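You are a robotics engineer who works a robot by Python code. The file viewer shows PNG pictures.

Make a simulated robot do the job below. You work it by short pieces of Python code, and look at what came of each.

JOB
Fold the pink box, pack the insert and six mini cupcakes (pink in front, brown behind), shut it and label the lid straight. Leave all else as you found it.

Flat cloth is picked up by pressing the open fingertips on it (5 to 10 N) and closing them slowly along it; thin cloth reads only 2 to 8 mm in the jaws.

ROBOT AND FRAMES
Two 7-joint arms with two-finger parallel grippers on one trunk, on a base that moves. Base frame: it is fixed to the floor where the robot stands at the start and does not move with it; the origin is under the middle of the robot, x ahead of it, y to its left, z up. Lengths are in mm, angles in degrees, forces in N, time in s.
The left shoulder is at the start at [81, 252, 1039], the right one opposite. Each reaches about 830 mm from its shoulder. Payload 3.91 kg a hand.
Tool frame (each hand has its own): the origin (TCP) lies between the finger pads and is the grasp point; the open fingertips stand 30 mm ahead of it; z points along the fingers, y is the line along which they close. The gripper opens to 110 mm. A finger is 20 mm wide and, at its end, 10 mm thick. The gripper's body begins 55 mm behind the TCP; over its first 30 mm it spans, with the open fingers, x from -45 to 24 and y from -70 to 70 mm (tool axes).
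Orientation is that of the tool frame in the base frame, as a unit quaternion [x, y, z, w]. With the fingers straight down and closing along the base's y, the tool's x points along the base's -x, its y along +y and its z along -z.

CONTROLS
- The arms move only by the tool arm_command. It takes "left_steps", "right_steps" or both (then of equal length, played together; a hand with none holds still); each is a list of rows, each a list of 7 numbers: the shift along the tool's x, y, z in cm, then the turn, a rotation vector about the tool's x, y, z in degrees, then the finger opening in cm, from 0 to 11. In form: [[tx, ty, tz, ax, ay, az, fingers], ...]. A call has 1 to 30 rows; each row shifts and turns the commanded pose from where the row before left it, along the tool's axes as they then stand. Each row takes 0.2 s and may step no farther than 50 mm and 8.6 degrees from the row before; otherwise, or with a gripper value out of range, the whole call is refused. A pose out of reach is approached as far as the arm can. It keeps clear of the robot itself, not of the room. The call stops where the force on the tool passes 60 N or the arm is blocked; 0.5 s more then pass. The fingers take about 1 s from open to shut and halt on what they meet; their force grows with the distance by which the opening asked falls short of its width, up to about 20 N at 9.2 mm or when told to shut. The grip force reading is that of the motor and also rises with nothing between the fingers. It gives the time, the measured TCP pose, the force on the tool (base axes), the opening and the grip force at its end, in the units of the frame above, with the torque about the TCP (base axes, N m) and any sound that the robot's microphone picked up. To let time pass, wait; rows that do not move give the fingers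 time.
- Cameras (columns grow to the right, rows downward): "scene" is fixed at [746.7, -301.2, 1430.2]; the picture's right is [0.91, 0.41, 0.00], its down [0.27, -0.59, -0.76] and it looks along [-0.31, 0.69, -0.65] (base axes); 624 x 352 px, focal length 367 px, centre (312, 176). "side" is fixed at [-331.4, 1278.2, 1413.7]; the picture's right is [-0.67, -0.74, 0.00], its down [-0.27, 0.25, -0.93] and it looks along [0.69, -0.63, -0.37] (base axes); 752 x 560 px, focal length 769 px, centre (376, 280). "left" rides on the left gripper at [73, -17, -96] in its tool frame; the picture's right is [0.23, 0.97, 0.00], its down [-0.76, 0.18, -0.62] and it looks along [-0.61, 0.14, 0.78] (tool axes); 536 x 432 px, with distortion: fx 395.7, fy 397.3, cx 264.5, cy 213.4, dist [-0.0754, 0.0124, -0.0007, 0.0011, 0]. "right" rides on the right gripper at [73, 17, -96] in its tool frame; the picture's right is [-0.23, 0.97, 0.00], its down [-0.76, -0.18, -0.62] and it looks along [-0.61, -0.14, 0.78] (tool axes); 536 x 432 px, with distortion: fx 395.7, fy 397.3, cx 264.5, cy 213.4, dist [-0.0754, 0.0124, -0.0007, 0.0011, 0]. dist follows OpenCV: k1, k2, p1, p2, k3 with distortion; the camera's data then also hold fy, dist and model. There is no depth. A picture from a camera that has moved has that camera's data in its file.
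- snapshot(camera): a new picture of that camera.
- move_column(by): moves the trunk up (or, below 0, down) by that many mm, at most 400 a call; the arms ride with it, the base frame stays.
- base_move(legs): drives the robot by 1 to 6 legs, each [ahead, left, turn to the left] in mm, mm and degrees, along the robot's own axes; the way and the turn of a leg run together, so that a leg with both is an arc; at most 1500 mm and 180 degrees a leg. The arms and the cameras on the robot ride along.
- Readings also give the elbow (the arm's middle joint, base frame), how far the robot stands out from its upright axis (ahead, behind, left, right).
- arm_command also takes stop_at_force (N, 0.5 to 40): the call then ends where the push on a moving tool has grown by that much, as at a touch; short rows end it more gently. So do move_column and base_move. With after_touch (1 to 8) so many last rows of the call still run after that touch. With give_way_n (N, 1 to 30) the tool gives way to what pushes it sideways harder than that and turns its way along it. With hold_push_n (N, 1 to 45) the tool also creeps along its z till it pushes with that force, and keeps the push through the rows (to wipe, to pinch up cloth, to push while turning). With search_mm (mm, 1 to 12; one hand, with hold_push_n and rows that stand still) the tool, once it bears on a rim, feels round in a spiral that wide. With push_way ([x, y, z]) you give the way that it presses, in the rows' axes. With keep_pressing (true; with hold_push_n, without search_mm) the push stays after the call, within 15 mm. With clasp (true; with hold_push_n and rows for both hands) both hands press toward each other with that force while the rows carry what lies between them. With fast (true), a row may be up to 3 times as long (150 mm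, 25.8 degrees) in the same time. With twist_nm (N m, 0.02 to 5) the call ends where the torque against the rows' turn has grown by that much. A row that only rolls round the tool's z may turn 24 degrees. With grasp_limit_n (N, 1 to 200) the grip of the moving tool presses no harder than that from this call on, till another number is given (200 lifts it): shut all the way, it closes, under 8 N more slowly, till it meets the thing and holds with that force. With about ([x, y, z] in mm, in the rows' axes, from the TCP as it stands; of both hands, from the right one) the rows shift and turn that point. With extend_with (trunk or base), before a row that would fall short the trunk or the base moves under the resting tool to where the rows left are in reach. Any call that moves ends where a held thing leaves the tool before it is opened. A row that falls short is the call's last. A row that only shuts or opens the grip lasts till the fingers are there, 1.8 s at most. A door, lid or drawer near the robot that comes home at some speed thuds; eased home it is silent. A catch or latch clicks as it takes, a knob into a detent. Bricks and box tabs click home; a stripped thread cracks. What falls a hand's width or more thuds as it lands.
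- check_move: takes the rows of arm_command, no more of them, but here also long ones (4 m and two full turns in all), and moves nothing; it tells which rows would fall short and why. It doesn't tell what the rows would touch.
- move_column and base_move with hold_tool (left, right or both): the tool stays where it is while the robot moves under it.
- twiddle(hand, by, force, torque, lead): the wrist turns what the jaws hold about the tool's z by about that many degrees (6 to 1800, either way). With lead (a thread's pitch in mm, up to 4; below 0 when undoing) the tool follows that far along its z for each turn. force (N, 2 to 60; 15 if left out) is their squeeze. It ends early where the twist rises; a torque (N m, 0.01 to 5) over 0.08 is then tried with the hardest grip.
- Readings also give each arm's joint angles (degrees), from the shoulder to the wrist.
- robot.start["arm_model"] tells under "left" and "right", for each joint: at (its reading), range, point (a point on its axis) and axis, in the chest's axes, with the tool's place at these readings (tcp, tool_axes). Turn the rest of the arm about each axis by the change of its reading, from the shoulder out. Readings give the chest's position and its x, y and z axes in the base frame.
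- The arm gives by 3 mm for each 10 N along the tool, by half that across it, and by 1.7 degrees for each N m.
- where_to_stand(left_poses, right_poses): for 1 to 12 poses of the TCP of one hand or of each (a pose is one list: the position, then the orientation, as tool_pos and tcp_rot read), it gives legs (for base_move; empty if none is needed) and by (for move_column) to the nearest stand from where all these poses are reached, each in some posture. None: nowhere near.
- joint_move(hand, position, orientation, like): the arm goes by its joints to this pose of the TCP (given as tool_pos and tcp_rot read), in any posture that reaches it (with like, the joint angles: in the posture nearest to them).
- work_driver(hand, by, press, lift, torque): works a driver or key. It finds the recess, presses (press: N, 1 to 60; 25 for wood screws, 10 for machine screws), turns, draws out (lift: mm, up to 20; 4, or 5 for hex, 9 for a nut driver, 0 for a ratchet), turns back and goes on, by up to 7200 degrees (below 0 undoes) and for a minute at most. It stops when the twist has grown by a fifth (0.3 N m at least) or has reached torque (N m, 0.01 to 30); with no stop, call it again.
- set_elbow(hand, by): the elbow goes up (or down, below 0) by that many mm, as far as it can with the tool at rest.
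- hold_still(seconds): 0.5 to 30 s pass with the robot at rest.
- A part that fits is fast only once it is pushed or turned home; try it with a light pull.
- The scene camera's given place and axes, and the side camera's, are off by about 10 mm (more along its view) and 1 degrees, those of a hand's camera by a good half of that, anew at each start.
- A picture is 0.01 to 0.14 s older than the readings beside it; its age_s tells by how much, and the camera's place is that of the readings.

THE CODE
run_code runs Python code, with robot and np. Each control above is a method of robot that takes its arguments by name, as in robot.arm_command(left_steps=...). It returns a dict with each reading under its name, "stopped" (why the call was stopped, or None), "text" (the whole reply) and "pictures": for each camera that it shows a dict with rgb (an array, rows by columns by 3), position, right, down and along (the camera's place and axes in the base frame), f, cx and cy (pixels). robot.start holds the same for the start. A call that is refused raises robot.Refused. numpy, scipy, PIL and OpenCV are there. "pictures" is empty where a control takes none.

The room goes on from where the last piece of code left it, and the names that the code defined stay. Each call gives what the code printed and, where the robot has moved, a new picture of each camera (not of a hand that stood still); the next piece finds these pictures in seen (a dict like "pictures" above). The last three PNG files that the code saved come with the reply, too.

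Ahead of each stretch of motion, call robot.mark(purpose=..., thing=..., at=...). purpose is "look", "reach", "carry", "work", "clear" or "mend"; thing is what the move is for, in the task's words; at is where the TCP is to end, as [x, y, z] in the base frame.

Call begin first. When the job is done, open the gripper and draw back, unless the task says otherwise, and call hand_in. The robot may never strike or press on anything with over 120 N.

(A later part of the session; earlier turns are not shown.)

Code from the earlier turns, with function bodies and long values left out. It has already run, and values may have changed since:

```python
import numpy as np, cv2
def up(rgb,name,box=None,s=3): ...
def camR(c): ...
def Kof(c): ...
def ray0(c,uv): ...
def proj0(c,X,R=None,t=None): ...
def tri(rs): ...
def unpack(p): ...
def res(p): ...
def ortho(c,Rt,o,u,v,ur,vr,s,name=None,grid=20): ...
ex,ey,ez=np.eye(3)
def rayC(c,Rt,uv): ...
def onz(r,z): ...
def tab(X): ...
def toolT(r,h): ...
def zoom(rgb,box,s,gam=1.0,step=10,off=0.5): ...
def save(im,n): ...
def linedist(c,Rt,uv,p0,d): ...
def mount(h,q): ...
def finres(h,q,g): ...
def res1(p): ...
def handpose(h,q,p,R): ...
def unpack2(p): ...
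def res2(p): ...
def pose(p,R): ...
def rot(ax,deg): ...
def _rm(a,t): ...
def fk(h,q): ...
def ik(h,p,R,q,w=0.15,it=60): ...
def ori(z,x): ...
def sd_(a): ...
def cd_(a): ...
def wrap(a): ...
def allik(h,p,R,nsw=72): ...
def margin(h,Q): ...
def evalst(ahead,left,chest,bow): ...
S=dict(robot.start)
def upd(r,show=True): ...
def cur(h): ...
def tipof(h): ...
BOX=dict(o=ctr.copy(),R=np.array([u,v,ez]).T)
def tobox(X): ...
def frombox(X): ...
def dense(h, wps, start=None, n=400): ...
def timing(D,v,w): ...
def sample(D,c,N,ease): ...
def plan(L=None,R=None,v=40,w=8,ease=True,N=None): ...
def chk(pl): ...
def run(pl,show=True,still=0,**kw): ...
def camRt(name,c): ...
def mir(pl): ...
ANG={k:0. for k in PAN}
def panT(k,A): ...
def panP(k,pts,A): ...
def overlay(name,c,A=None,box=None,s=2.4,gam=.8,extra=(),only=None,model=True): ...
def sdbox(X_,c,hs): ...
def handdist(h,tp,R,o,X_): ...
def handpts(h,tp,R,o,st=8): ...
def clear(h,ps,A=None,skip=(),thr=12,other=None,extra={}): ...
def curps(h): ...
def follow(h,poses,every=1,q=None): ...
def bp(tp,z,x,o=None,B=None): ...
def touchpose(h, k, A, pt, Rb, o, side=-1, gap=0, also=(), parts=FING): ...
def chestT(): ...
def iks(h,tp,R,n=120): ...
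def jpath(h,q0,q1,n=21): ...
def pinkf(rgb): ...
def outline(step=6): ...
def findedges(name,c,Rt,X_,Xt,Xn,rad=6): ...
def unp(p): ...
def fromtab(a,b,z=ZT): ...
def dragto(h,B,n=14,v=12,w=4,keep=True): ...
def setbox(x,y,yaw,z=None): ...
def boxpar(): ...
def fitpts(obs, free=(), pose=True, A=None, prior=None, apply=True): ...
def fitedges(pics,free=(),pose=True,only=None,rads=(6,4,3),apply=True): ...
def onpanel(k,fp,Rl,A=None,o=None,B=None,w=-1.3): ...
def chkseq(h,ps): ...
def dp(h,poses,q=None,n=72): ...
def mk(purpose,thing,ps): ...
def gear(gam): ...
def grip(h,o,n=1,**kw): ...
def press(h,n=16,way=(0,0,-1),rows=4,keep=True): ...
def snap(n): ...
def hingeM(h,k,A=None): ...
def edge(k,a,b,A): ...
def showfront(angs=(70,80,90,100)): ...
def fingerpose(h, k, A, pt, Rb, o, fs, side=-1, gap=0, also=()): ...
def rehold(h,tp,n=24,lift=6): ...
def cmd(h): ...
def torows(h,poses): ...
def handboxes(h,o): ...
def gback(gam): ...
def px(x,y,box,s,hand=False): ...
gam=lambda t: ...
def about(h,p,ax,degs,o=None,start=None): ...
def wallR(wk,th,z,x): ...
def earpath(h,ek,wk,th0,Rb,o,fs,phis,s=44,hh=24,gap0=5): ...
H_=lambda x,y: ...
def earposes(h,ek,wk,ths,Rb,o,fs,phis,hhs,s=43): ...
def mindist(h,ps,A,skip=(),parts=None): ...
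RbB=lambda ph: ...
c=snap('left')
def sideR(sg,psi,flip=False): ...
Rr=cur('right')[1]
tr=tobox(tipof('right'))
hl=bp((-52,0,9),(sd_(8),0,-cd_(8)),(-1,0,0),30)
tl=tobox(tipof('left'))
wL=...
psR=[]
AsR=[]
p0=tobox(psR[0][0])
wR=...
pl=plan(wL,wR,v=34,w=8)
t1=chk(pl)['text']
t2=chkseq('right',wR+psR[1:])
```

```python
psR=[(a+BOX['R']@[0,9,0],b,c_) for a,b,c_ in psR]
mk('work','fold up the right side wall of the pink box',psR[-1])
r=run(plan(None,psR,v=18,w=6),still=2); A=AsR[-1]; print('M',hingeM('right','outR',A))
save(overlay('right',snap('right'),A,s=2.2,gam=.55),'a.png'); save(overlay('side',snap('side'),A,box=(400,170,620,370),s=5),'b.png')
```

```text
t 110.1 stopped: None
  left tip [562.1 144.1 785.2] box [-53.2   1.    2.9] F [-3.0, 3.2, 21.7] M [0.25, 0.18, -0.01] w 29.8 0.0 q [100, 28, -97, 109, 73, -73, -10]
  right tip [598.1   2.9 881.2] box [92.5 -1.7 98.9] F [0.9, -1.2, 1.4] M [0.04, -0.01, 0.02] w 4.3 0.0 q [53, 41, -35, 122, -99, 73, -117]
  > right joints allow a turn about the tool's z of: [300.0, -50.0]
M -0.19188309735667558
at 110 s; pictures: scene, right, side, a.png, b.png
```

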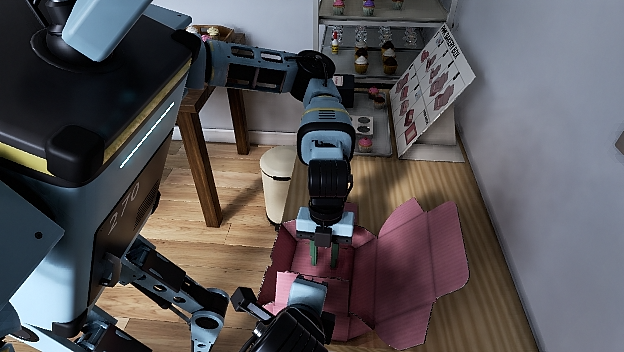

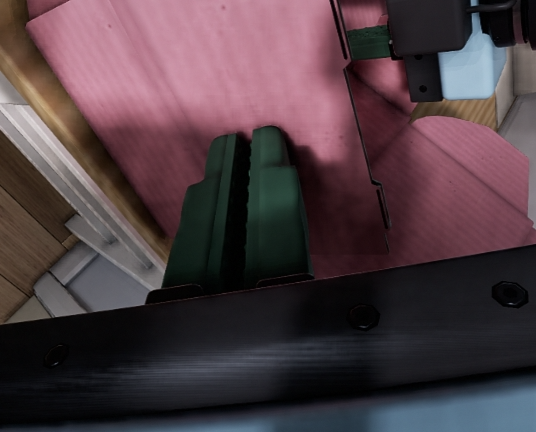

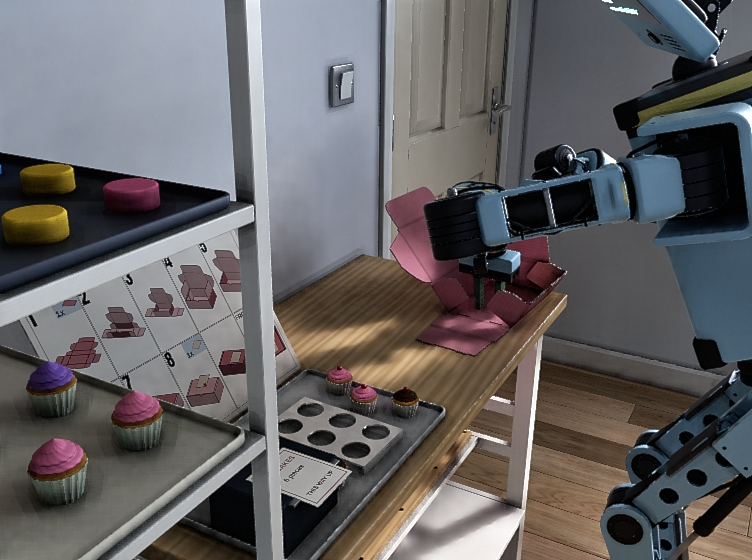

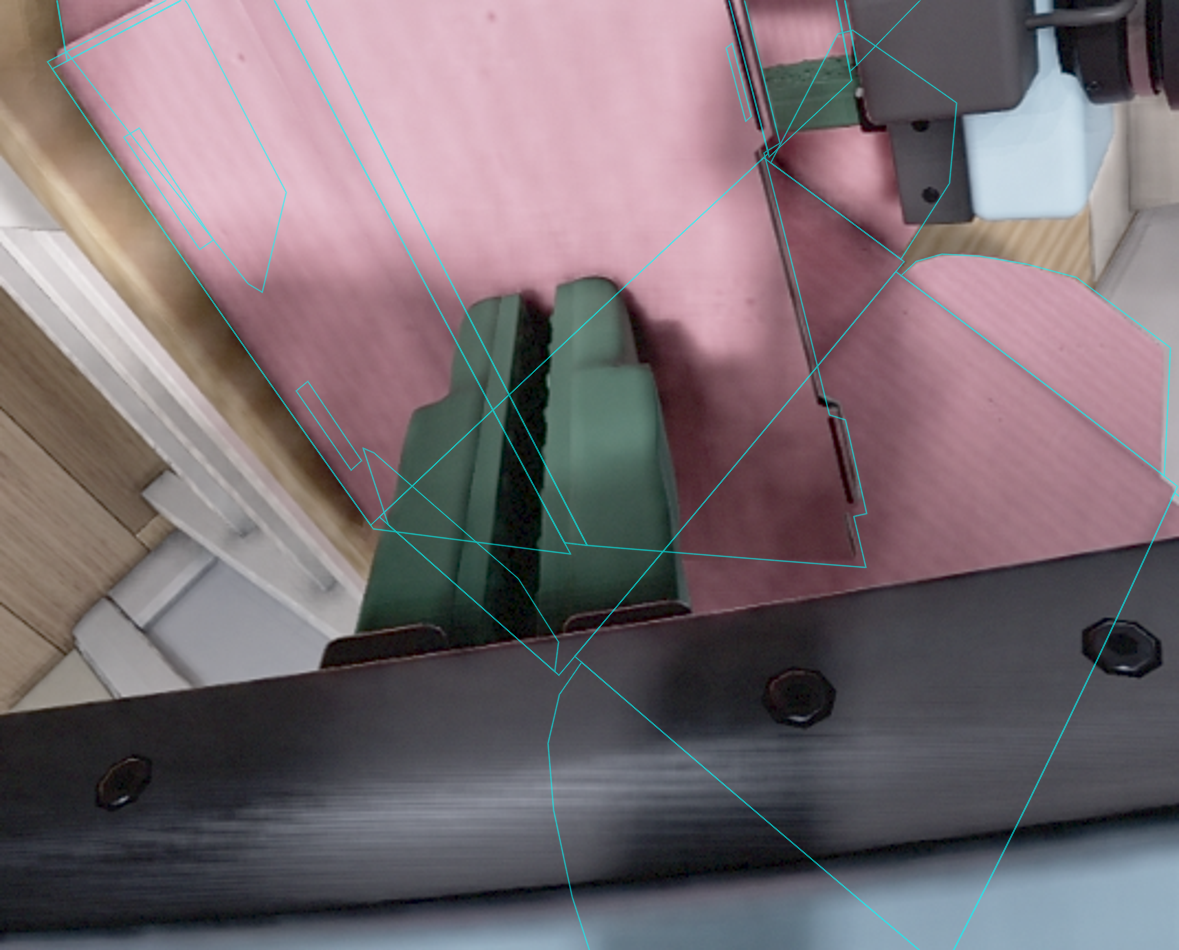

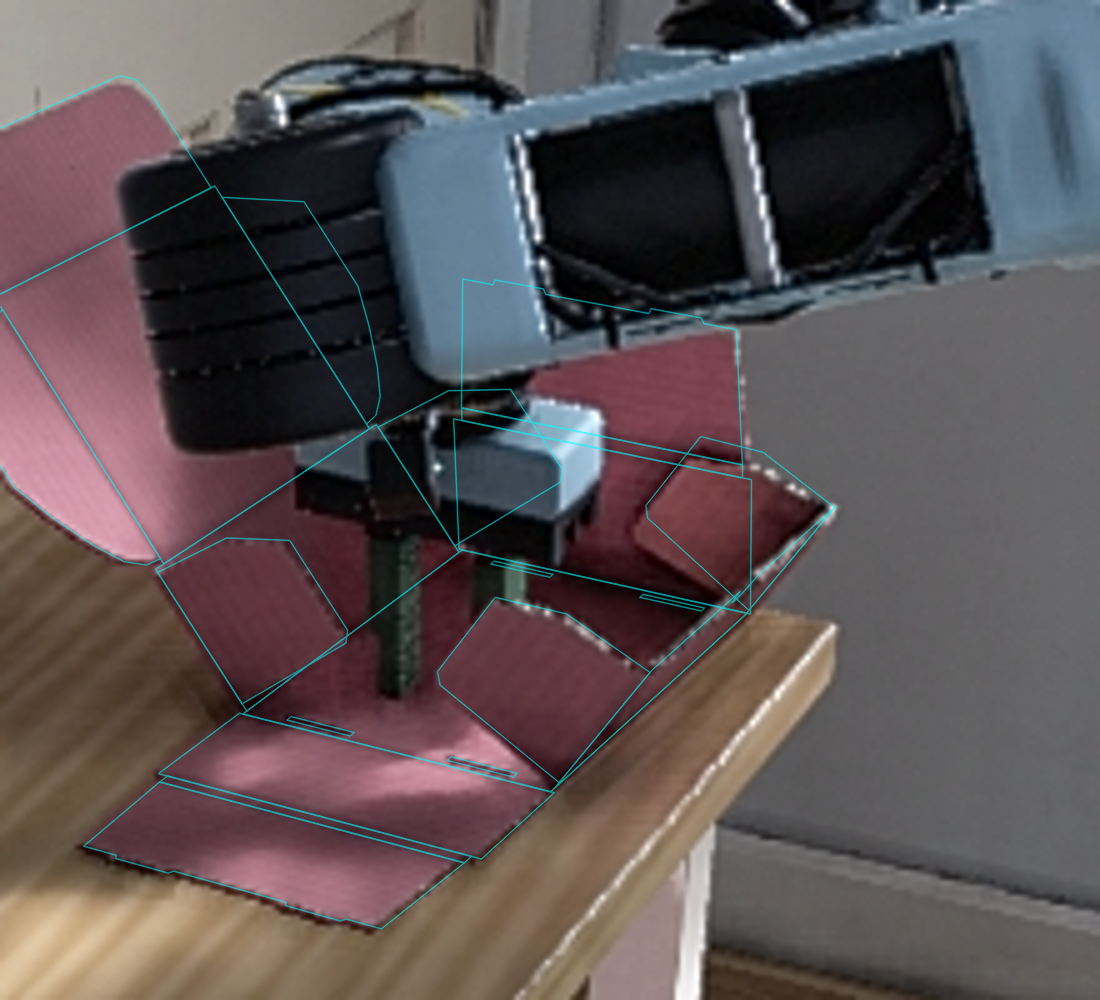

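```python
ANG['outR']=104.
cs_={n:snap(n) for n in('scene','side','left','right')}
save(np.hstack([overlay('left',cs_['left'],s=1.7),overlay('right',cs_['right'],s=1.7)]),'a.png')
save(overlay('scene',cs_['scene'],s=2.6),'b.png')
save(overlay('side',cs_['side'],s=2),'c.png')
print({k:v_ for k,v_ in S.items() if k not in('pictures','text')})
```

```text
{'stopped': None, 'time': 110.1, 'left_tool_pos': [561.0, 147.9, 814.9], 'left_tcp_rot': [0.606, 0.792, -0.04, 0.053], 'left_wrist_force': [-3.0, 3.2, 21.7], 'left_ft_torque': [0.25, 0.18, -0.01], 'left_gripper_width': 29.8, 'left_gripper_force': 0.0, 'left_joint angles': [99.9, 28.5, -97.4, 109.1, 73.1, -73.1, -9.9], 'left_elbow': [403.1, 438.1, 1059.5], 'right_tool_pos': [604.0, -18.6, 901.3], 'right_tcp_rot': [-0.061, 0.912, 0.398, -0.081], 'right_wrist_force': [0.9, -1.2, 1.4], 'right_ft_torque': [0.04, -0.01, 0.02], 'right_gripper_width': 4.3, 'right_gripper_force': 0.0, 'right_joint angles': [52.6, 41.2, -34.8, 122.3, -98.9, 73.2, -117.3], 'right_elbow': [513.3, -416.1, 926.4], 'trunk travel left (down, up)': [-411.0, 103.0], 'robot x, y, heading': [182.4, -39.8, 17.7], 'stands out': [476.0, 288.0, 448.0, 536.0], 'chest position': [221.7, -28.9, 1157.4], 'chest axes': [[0.8583, 0.2749, -0.4334], [-0.3051, 0.9523, -0.0001], [0.4127, 0.1323, 0.9012]], 'arm_model': {'left': {'at': [28.78, 120.63, 22.9, 127.42, 124.19, -83.96, 43.18], 'range': [[-66.0, 170.0], [-23.0, 147.0], [-147.0, 147.0], [2.0, 144.0], [-164.0, 164.0], [-115.0, 115.0], [-172.0, 172.0]], 'point': [[20.0, 182.0, 0.0], [20.0, 252.0, 0.0], [-4.5, 337.9, 44.6], [-42.3, 532.4, 170.7], [28.8, 482.4, 225.6], [167.1, 340.3, 291.2], [197.6, 340.3, 245.4]], 'axis': [[0.0, -1.0, 0.0], [0.8764, 0.0, 0.4815], [0.2453, -0.8605, -0.4465], [0.7227, 0.4693, -0.5074],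 [-0.6622, 0.6804, -0.314], [-0.5698, -0.7293, -0.3787], [-0.5537, 0.0001, 0.8327]], 'slides': [False, False, False, False, False, False, False], 'tcp': [272.3, 340.3, 133.0], 'tool_axes': [[-0.8327, -0.0002, -0.5537], [-0.0001, 1.0, -0.0002], [0.5537, -0.0001, -0.8327]]}, 'right': {'at': [132.12, 17.55, -72.17, 116.98, -73.15, 103.95, -77.13], 'range': [[-66.0, 170.0], [-23.0, 147.0], [-147.0, 147.0], [2.0, 144.0], [-164.0, 164.0], [-115.0, 115.0], [-172.0, 172.0]], 'point': [[20.0, -182.0, 0.0], [20.0, -252.0, 0.0], [90.6, -282.1, 63.8], [255.6, -325.1, 225.4], [243.7, -227.9, 256.4], [178.1, -30.3, 274.0], [208.6, -30.2, 228.2]], 'axis': [[0.0, -1.0, 0.0], [0.6706, 0.0, -0.7418], [0.7073, -0.3016, 0.6394], [-0.7069, -0.292, 0.6442], [-0.3142, 0.9457, 0.0839], [-0.8114, -0.2216, -0.5409], [0.5541, 0.003, -0.8324]], 'slides': [False, False, False, False, False, False, False], 'tcp': [283.4, -29.8, 115.8], 'tool_axes': [[-0.8325, 0.0012, -0.5541], [-0.0007, 1.0, 0.0032], [0.5541, 0.003, -0.8324]]}}, "right joints allow a turn about the tool's z of": [300.0, -50.0], "left joints allow a turn about the tool's z of": [160.0, -210.0], 'stopped in row 4 (left hand)': "the force on the tool changed by as much as was asked; the commanded pose now lies on the row's line, as far along as the tool got", 'left_still pressing with': 22, 'left_mean force': [-3.92, 2.75, 22.15], 'right_mean force': [0.96, -0.89, 0.14], 'right_still pressing with': 20}
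at 110 s; pictures: a.png, b.png, c.png
```

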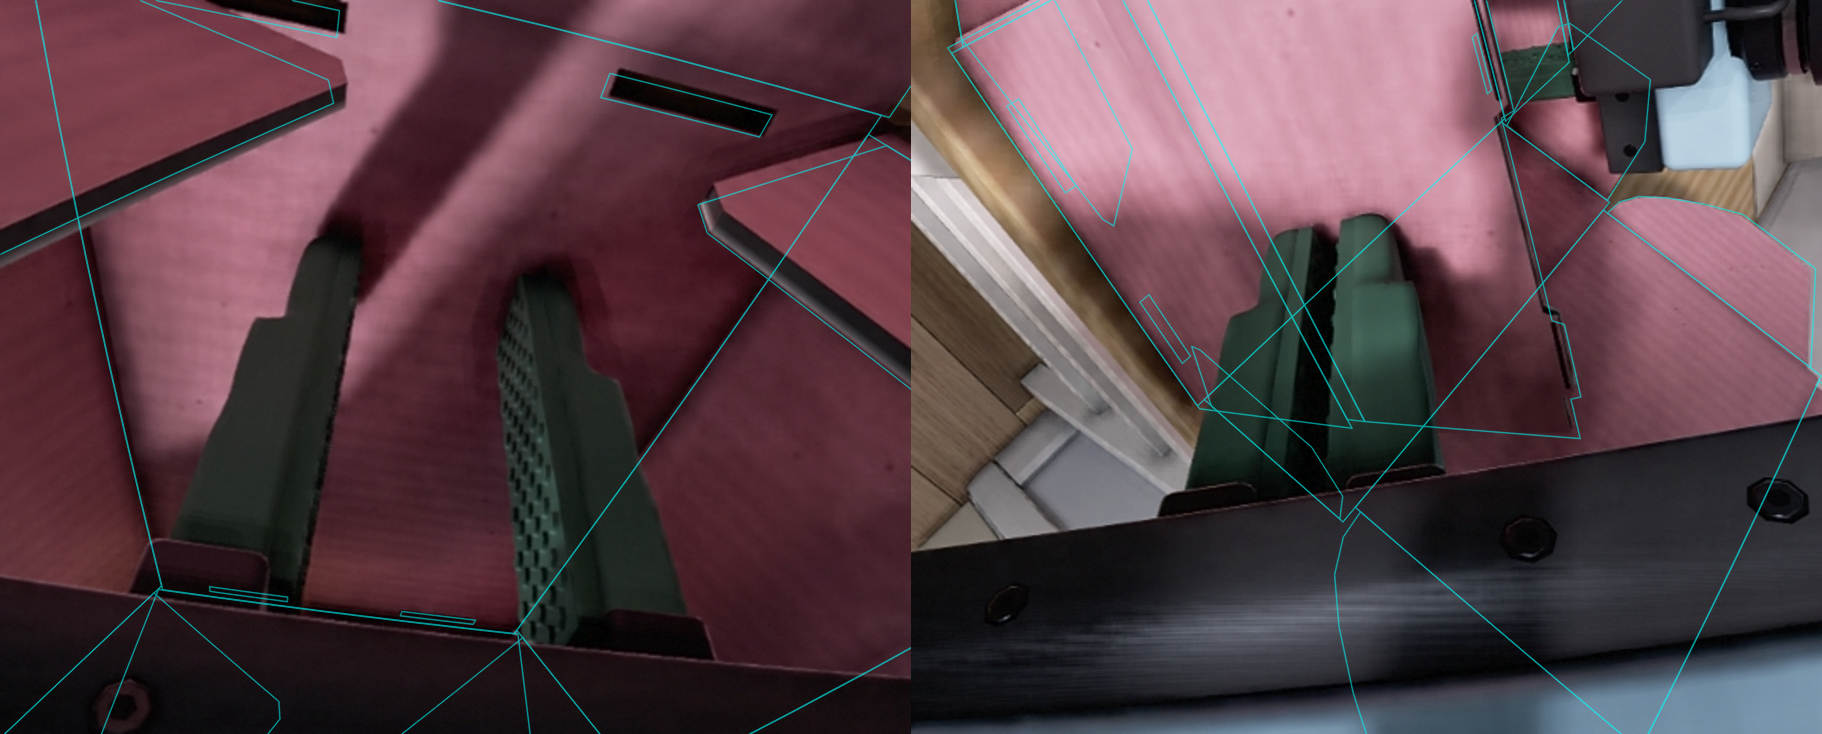

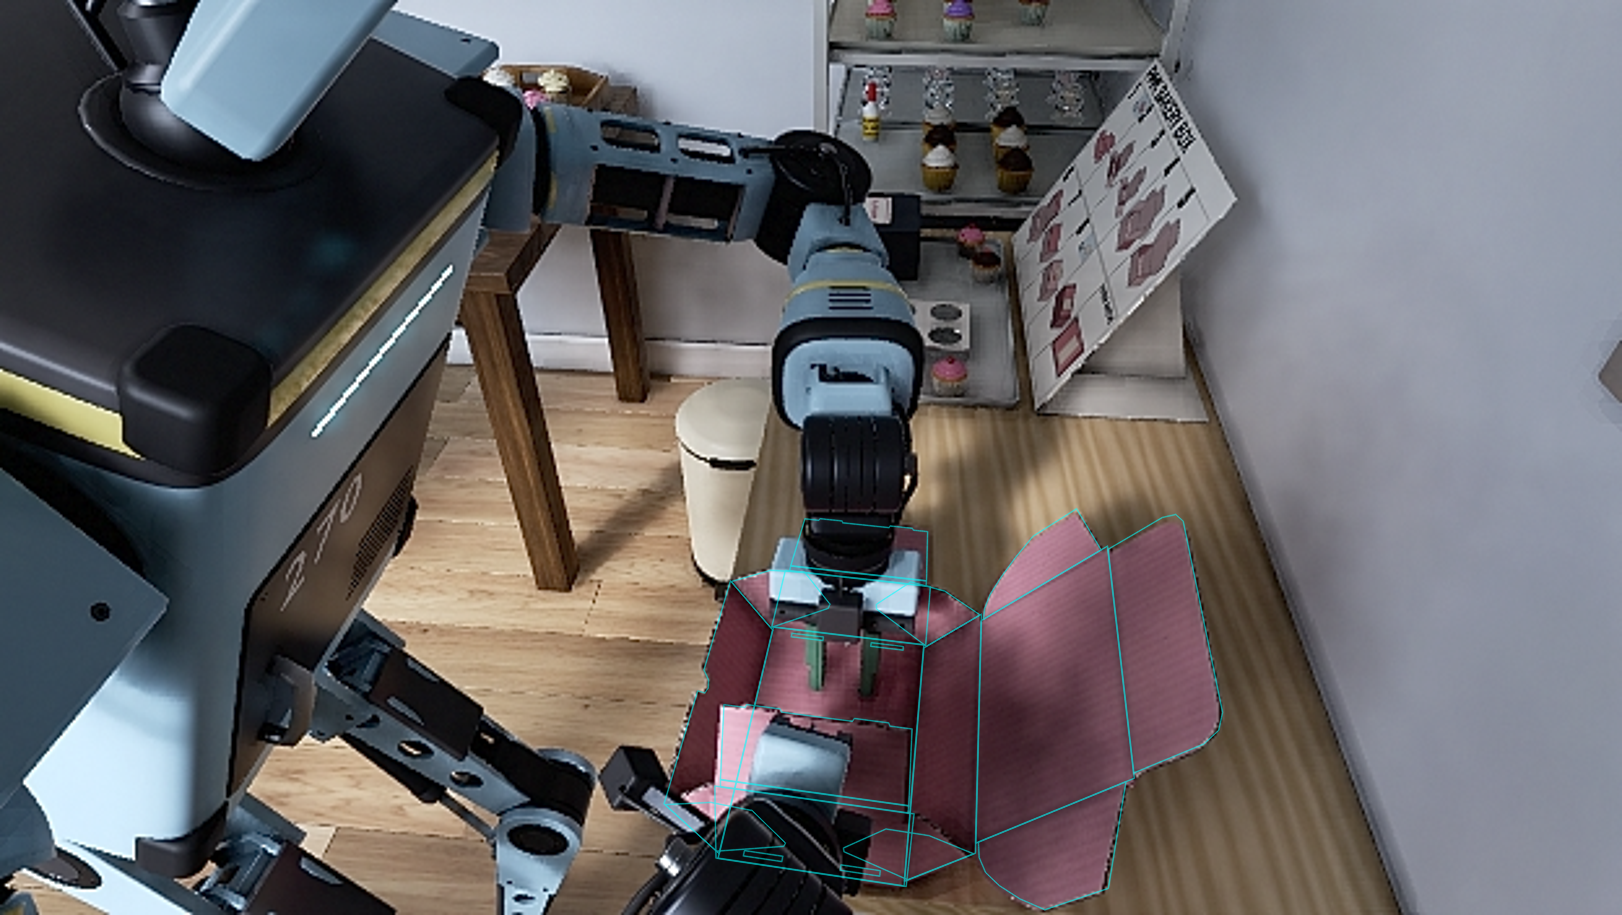

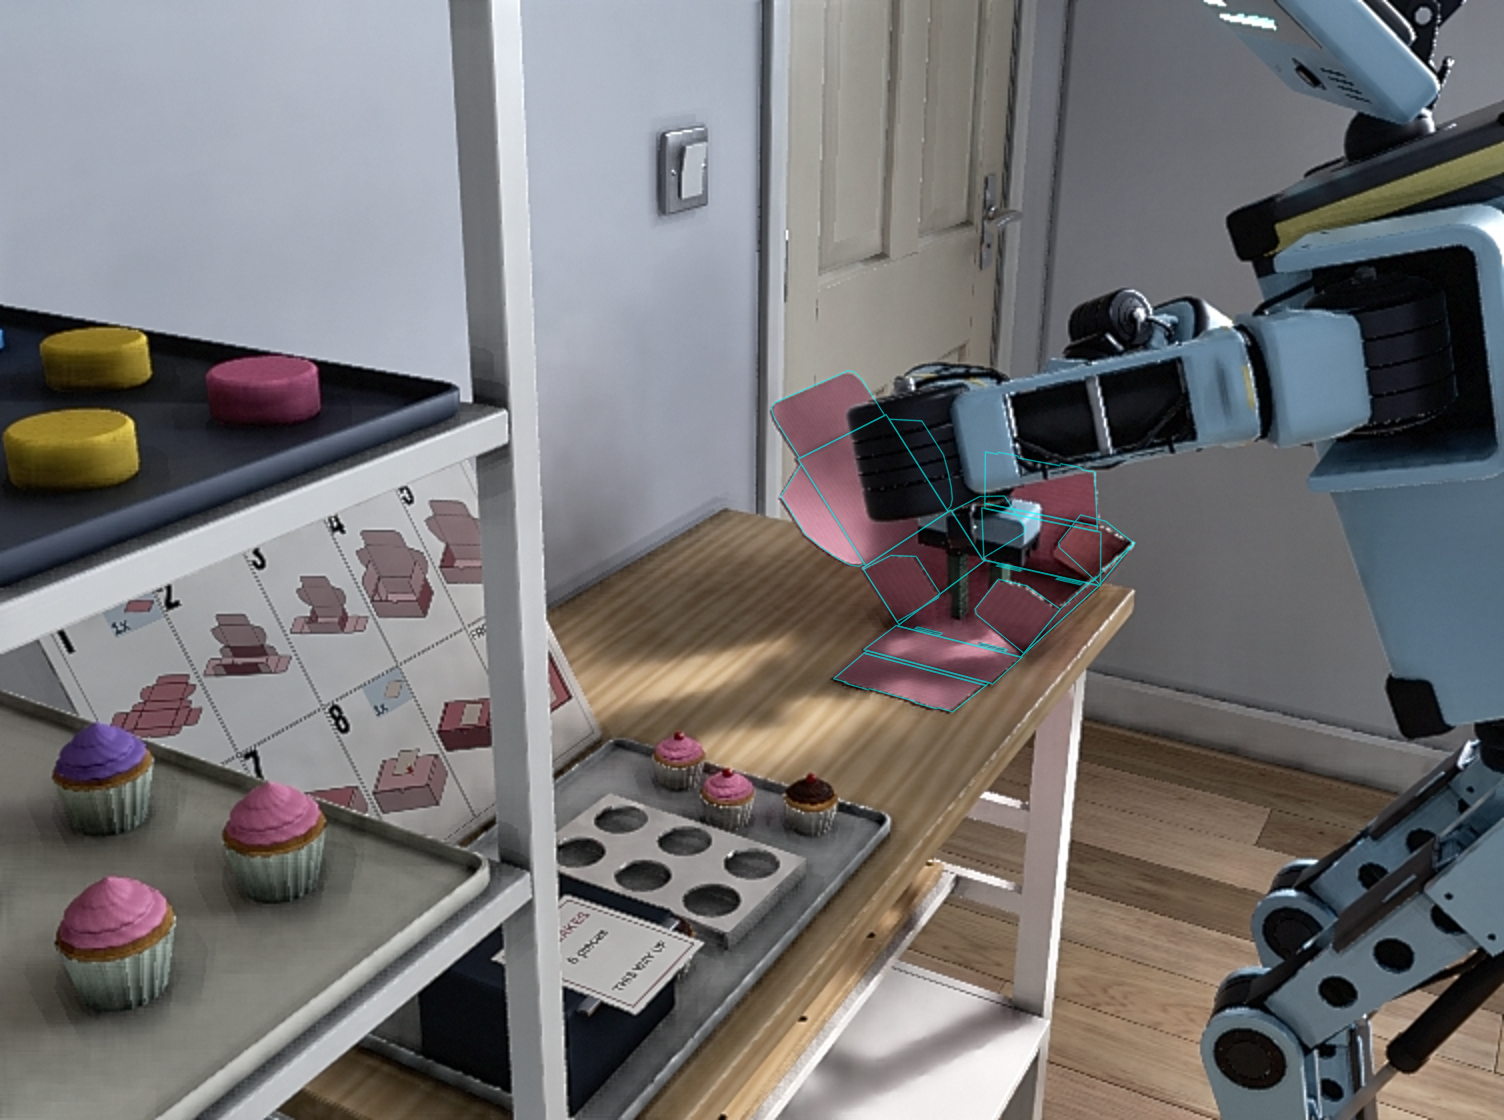

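```python
print([ (tobox(p[0]).round(1),p[2]) for p in psR])
wR=[psR[6],psR[5],psR[4],psR[3]]
plR=plan(R=wR,v=30,w=8)
pre=bp((-104,8,102),(sd_(8),0,-cd_(8)),(-1,0,0),110)
wL=[bp((-54,1,40),(sd_(8),0,-cd_(8)),(-1,0,0),30),bp((-66,4,88),(sd_(8),0,-cd_(8)),(-1,0,0),60),pre]
plL=plan(L=wL,v=35,w=8)
A=dict(ANG); A['outR']=55
for p in plL['left']: print(tobox(p[0]).round(0),round(p[2]),clear('left',p,A,skip=('base','table')))
chk(plR); chk(plL)
```

```text
[(array([229.5,  -1. , -38.1]), 4), (array([228.5,  -1. ,   4.2]), 4), (array([215.1,  -1. ,  37.7]), 4), (array([193.6,  -1. ,  63.8]), 4), (array([169.6,  -1. ,  81.9]), 4), (array([145.3,  -1. ,  93.4]), 4), (array([118.4,  -1. , 100. ]), 4), (array([91.7, -1. , 99.1]), 4)]
[-53.   1.  19.] 30 []
[-55.   1.  50.] 36 []
[-62.   3.  81.] 54 []
[-74.   5.  94.] 76 []
[-93.   7. 101.] 99 []
[-104.    8.  102.] 110 []
check: every row is in reach
check: every row is in reach
at 110 s; pictures: scene, side
```

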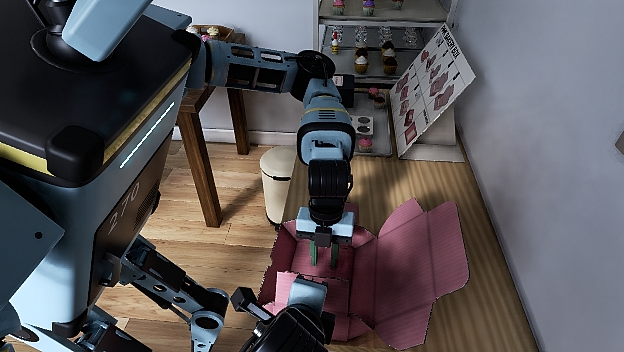

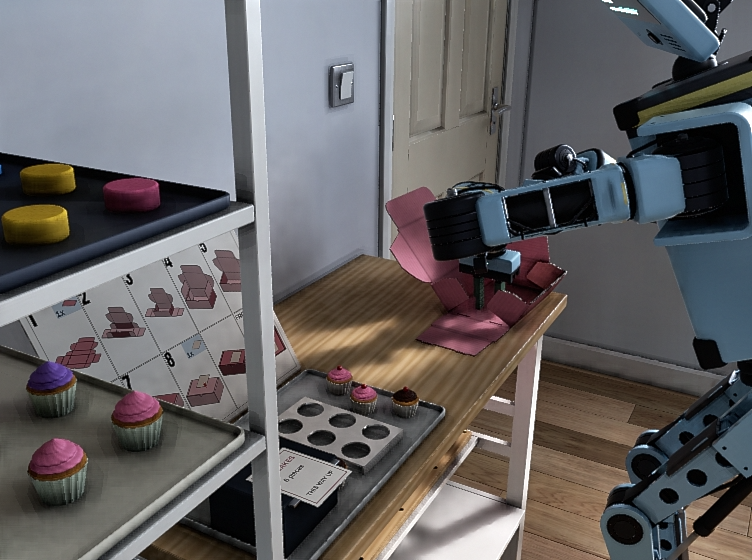

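```python
mk('work','right side wall of the pink box',wR[-1]); r=run(plR)
mk('reach','left ears of the pink box',pre); plL=plan(L=wL,v=35,w=8); r=run(plL)
ANG['outR']=55
cs_={n:snap(n) for n in('scene','side','left','right')}
fitedges([(n,cs_[n]) for n in('scene','side')],free=('front','back','outR'),apply=False)
save(np.hstack([overlay('left',cs_['left'],s=1.7),overlay('right',cs_['right'],s=1.7)]),'a.png')
save(overlay('scene',cs_['scene'],box=(220,150,500,352),s=4.5),'b.png')
save(overlay('side',cs_['side'],box=(360,160,600,380),s=4.5),'c.png')
```

```text
t 111.5 stopped: None
  left tip [562.1 144.1 785.2] box [-53.2   1.    2.9] F [-3.5, 2.2, 22.6] M [0.19, 0.16, -0.01] w 29.8 0.1 q [100, 28, -97, 109, 73, -73, -10]
  right tip [626.2 -94.5 845.9] box [193.8  -0.5  63.6] F [0.3, 0.8, -0.3] M [-0.03, 0.0, 0.0] w 4.2 0.0 q [34, 52, -20, 112, -75, 67, -127]
  > right joints allow a turn about the tool's z of: [310.0, -40.0]
t 113.1 stopped: None
  left tip [554.8 194.4 882. ] box [-103.7    7.3   99.7] F [0.3, 0.5, 0.1] M [0.04, 0.01, -0.01] w 110.0 0.1 q [108, 39, -90, 117, 85, -80, -14]
  right tip [627.2 -93.8 845.6] box [193.4   0.7  63.3] F [-0.7, -0.5, -0.6] M [0.01, 0.02, -0.01] w 4.2 0.1 q [34, 52, -20, 112, -75, 67, -127]
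  > left joints allow a turn about the tool's z of: [150.0, -190.0]
box [573.4  92.1 -75.3] tab [107.3 116.7] yaw/table -4.1 {'front': np.float64(62.0), 'back': np.float64(49.1), 'outR': np.float64(47.7)} [173, 141] med res 0.28
at 113 s; pictures: scene, right, left, side, a.png, b.png, c.png
```

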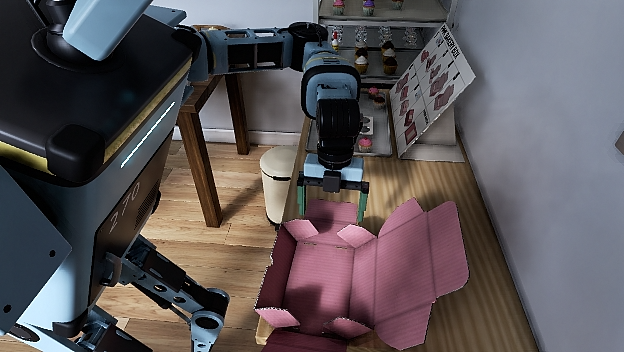

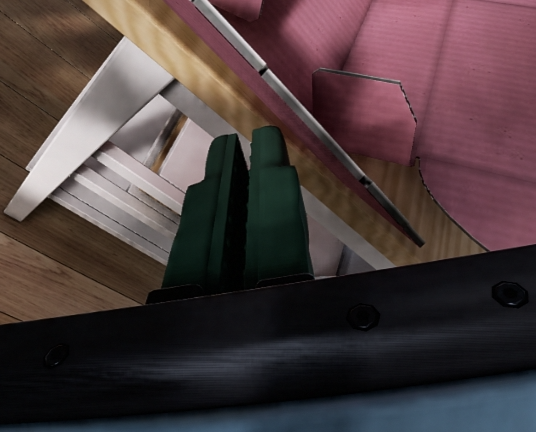

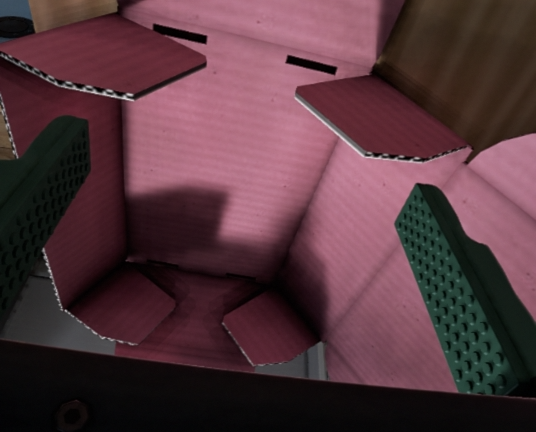

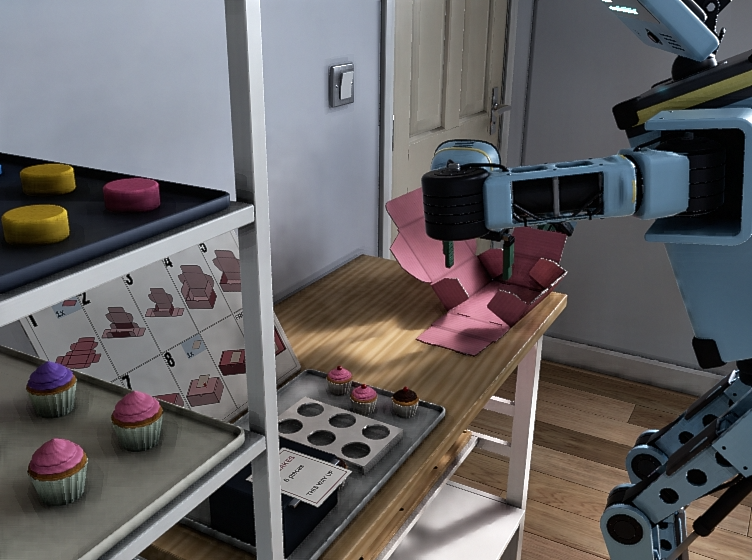

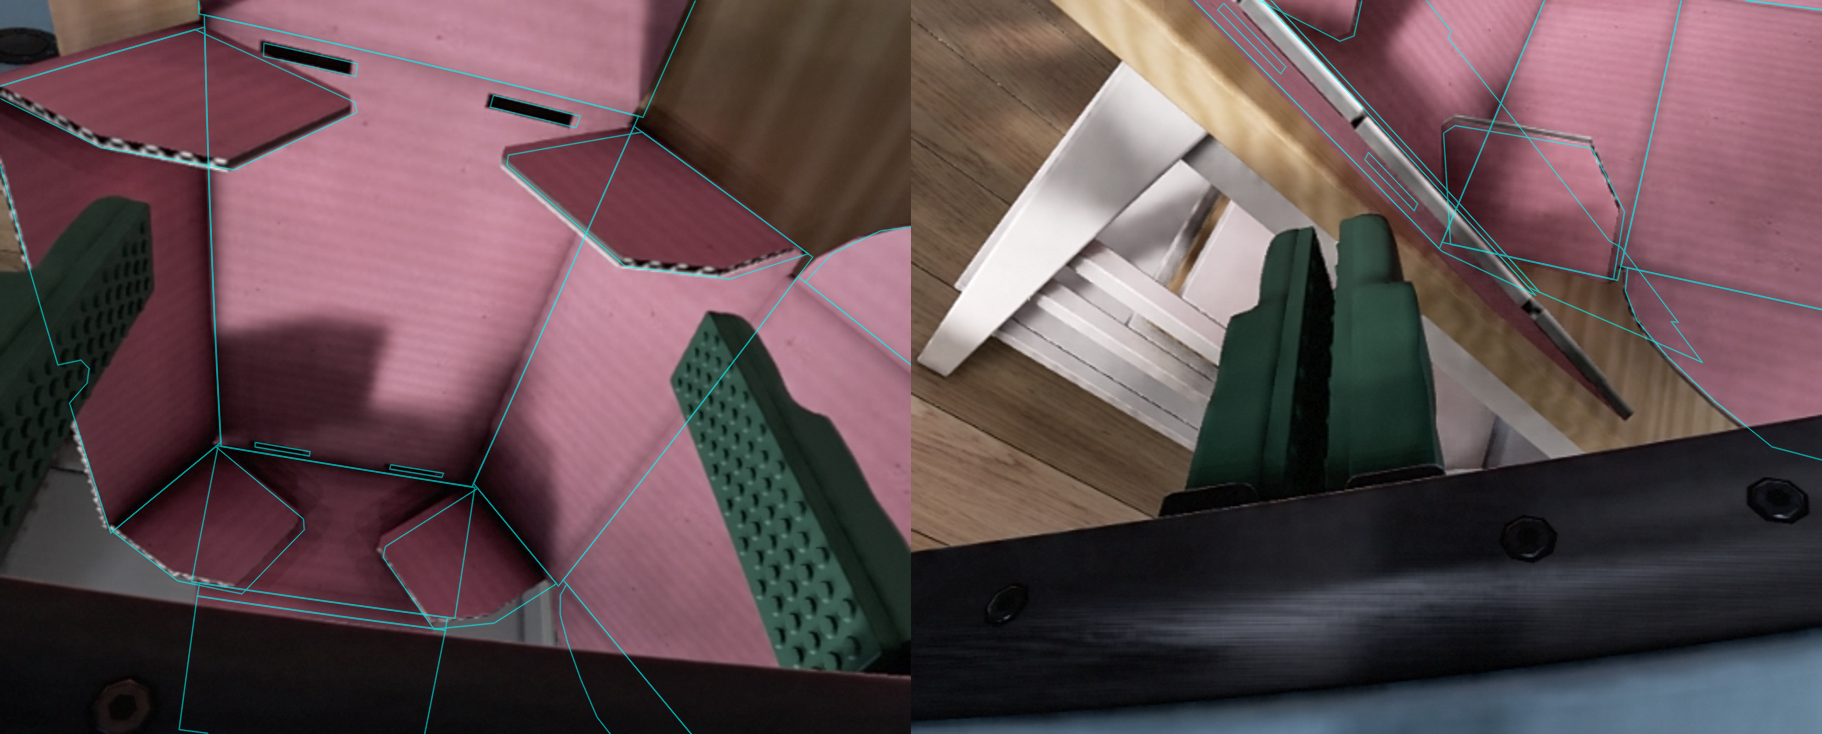

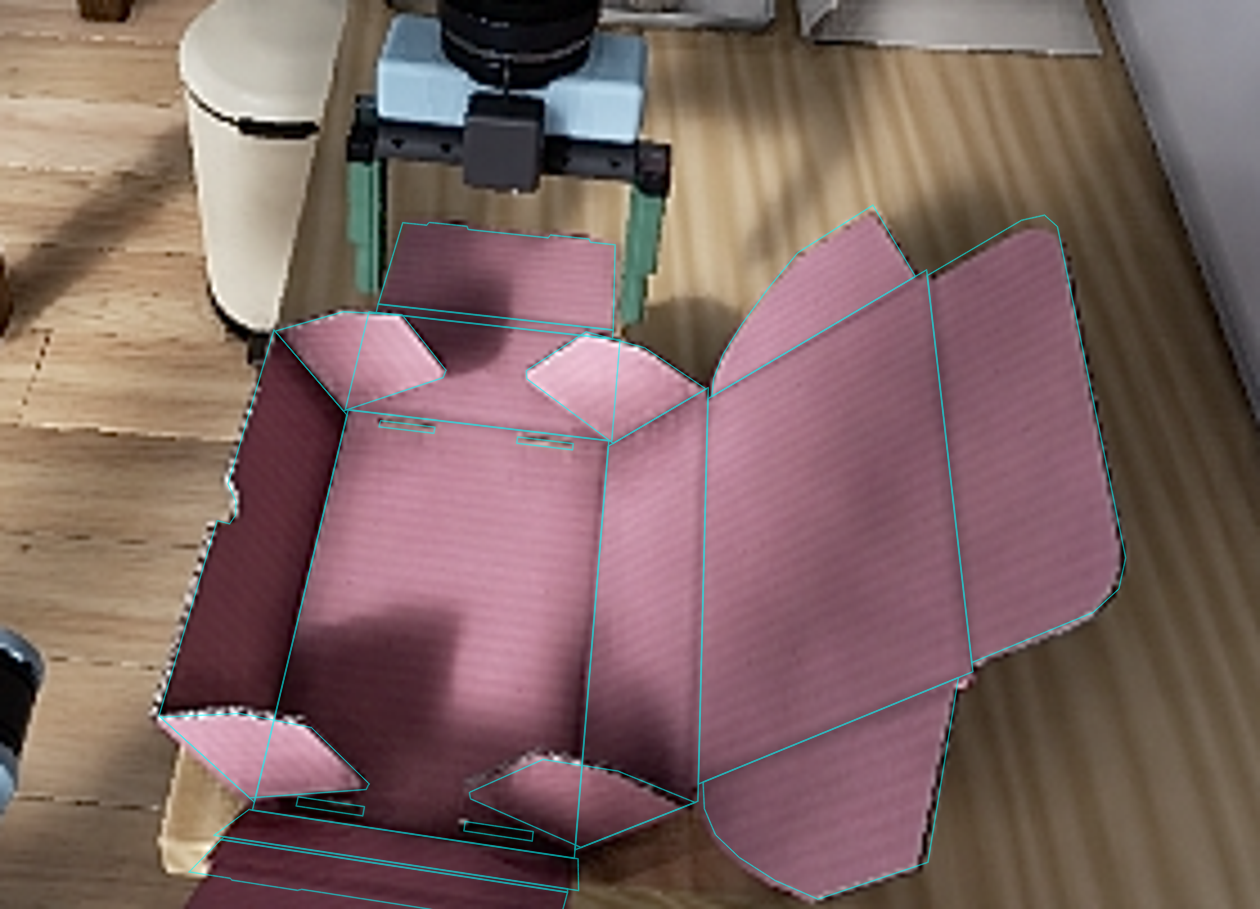

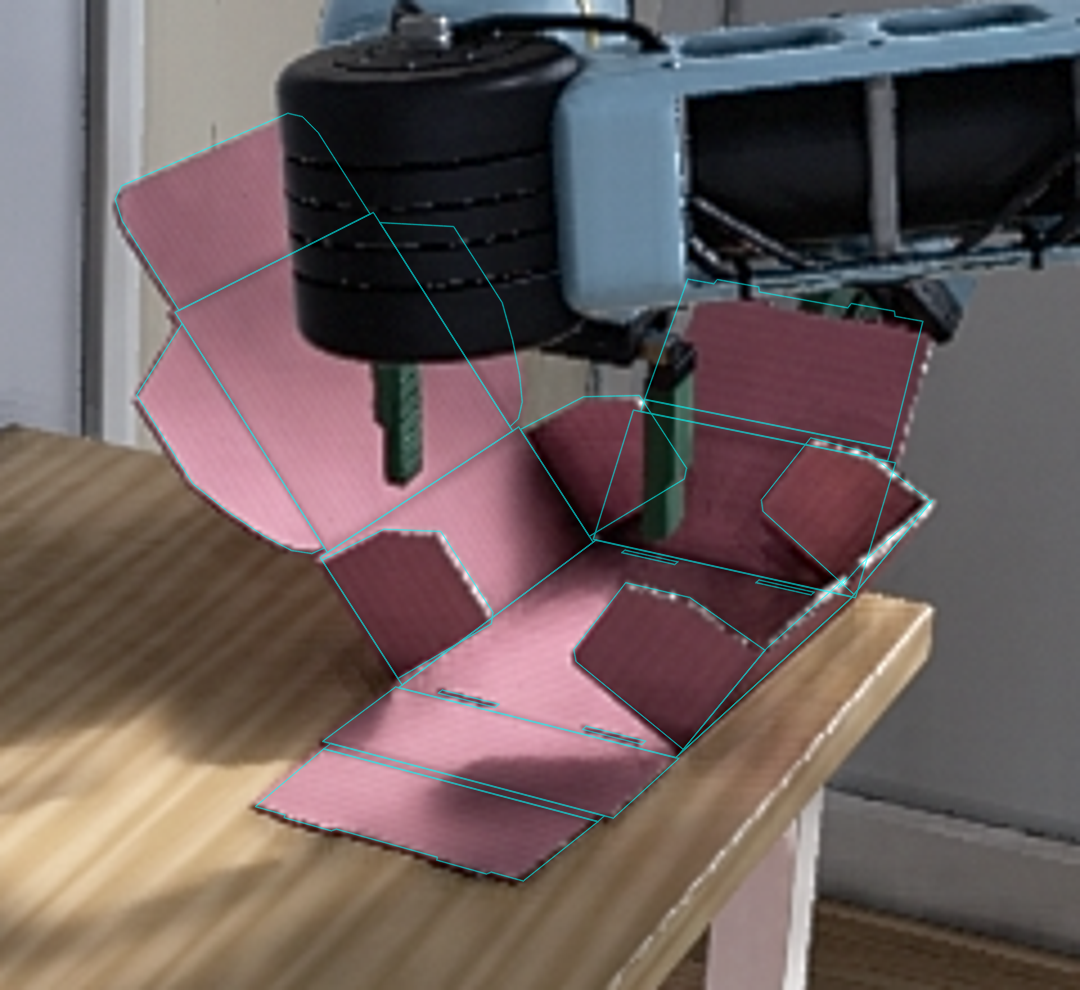

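```python
ANG.update(outR=48.,front=60.5,back=49.5)
def chamf(k,d,A):
    sg=-1 if k[2]=='L' else 1; sv=1 if k[0]=='b' else -1
    return panP(k,[(sg*(142+d*25/28.65),sv*(130-d*14/28.65),-1.3)],A)[0]
def cappose(side,thb,thf,phb,phf,lean=8,d=19,dw=0,edge=8.5):
    A=dict(ANG); A.update({'back':thb,'front':thf,'be'+side:phb,'fe'+side:phf}); sg=-1 if side=='L' else 1
    Pb=chamf('be'+side,d,A) if thb<=61 else chamf('be'+side,d-edge,A)-[0,edge,0]
    Pf=chamf('fe'+side,d,A) if thf<=61 else chamf('fe'+side,d-edge,A)+[0,edge,0]
    y=Pb-Pf; o=np.hypot(y[1],y[2]); tl=np.degrees(np.arctan2(y[2],y[1]))
    Rb=rot(ex,tl)@ori((-sg*sd_(lean),0,-cd_(lean)),(sg,0,0))
    return (frombox((Pb+Pf)/2+[0,0,dw]),BOX['R']@Rb,o),A
p0,_=cappose('L',49.5,60.5,ANG['beL'],ANG['feL'])
print(tobox(p0[0]),p0[2])
for th,ph in((61,88),(66,89),(72,92),(78,98),(83,104),(88,110)):
    p,A=cappose('L',th,th,ph,ph); print(th,tobox(p[0]).round(1),round(p[2],1),clear('left',p,A,skip=('beL','feL'),thr=14))
# the tip face leans 8 deg: centre it on the ears
pa=(p0[0]+[0,0,7],p0[1],p0[2]); pb=(p0[0]-[0,0,5],p0[1],p0[2])
mk('reach','left ears of the pink box',p0)
pl=plan(L=[pa,pb],v=6,w=3,ease=False)
r=run(pl,stop_at_force=6)
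cs_={n:snap(n) for n in('scene','side','left')}
save(overlay('left',cs_['left'],s=2.2),'a.png')
save(overlay('side',cs_['side'],box=(400,220,560,370),s=6),'c.png')
```

```text
[-108.     7.2   75.3] 106.15819025945177
61 [-107.2    0.    73.8] 90.2 []
66 [-106.1    0.    72.5] 77.4 []
72 [-103.7   -0.    70.1] 62.3 []
78 [-98.7  -0.   66.8] 48.6 []
83 [-93.9  -0.   63.5] 38.8 []
88 [-89.1  -0.   59.9] 30.6 ['body/lid 10', 'body/tuck 12', 'body/flL 10']
t 114.9 stopped: stopped in row 6 (left hand): the force on the tool changed by as much as was asked; the commanded pose now lies on the row's line, as far along as the tool got
  left tip [555.  199.1 857.8] box [-108.2    8.8   75.5] F [0.9, 0.0, 0.0] M [0.0, 0.05, -0.01] w 107.1 0.0 q [106, 39, -92, 117, 80, -78, -14]
  right tip [627.3 -94.  845.4] box [193.6   0.7  63.1] F [-0.5, 0.0, 0.2] M [-0.01, 0.0, -0.02] w 4.2 0.0 q [34, 52, -20, 112, -75, 67, -127]
  > left joints allow a turn about the tool's z of: [160.0, -190.0]
at 115 s; pictures: scene, left, side, a.png, c.png
```

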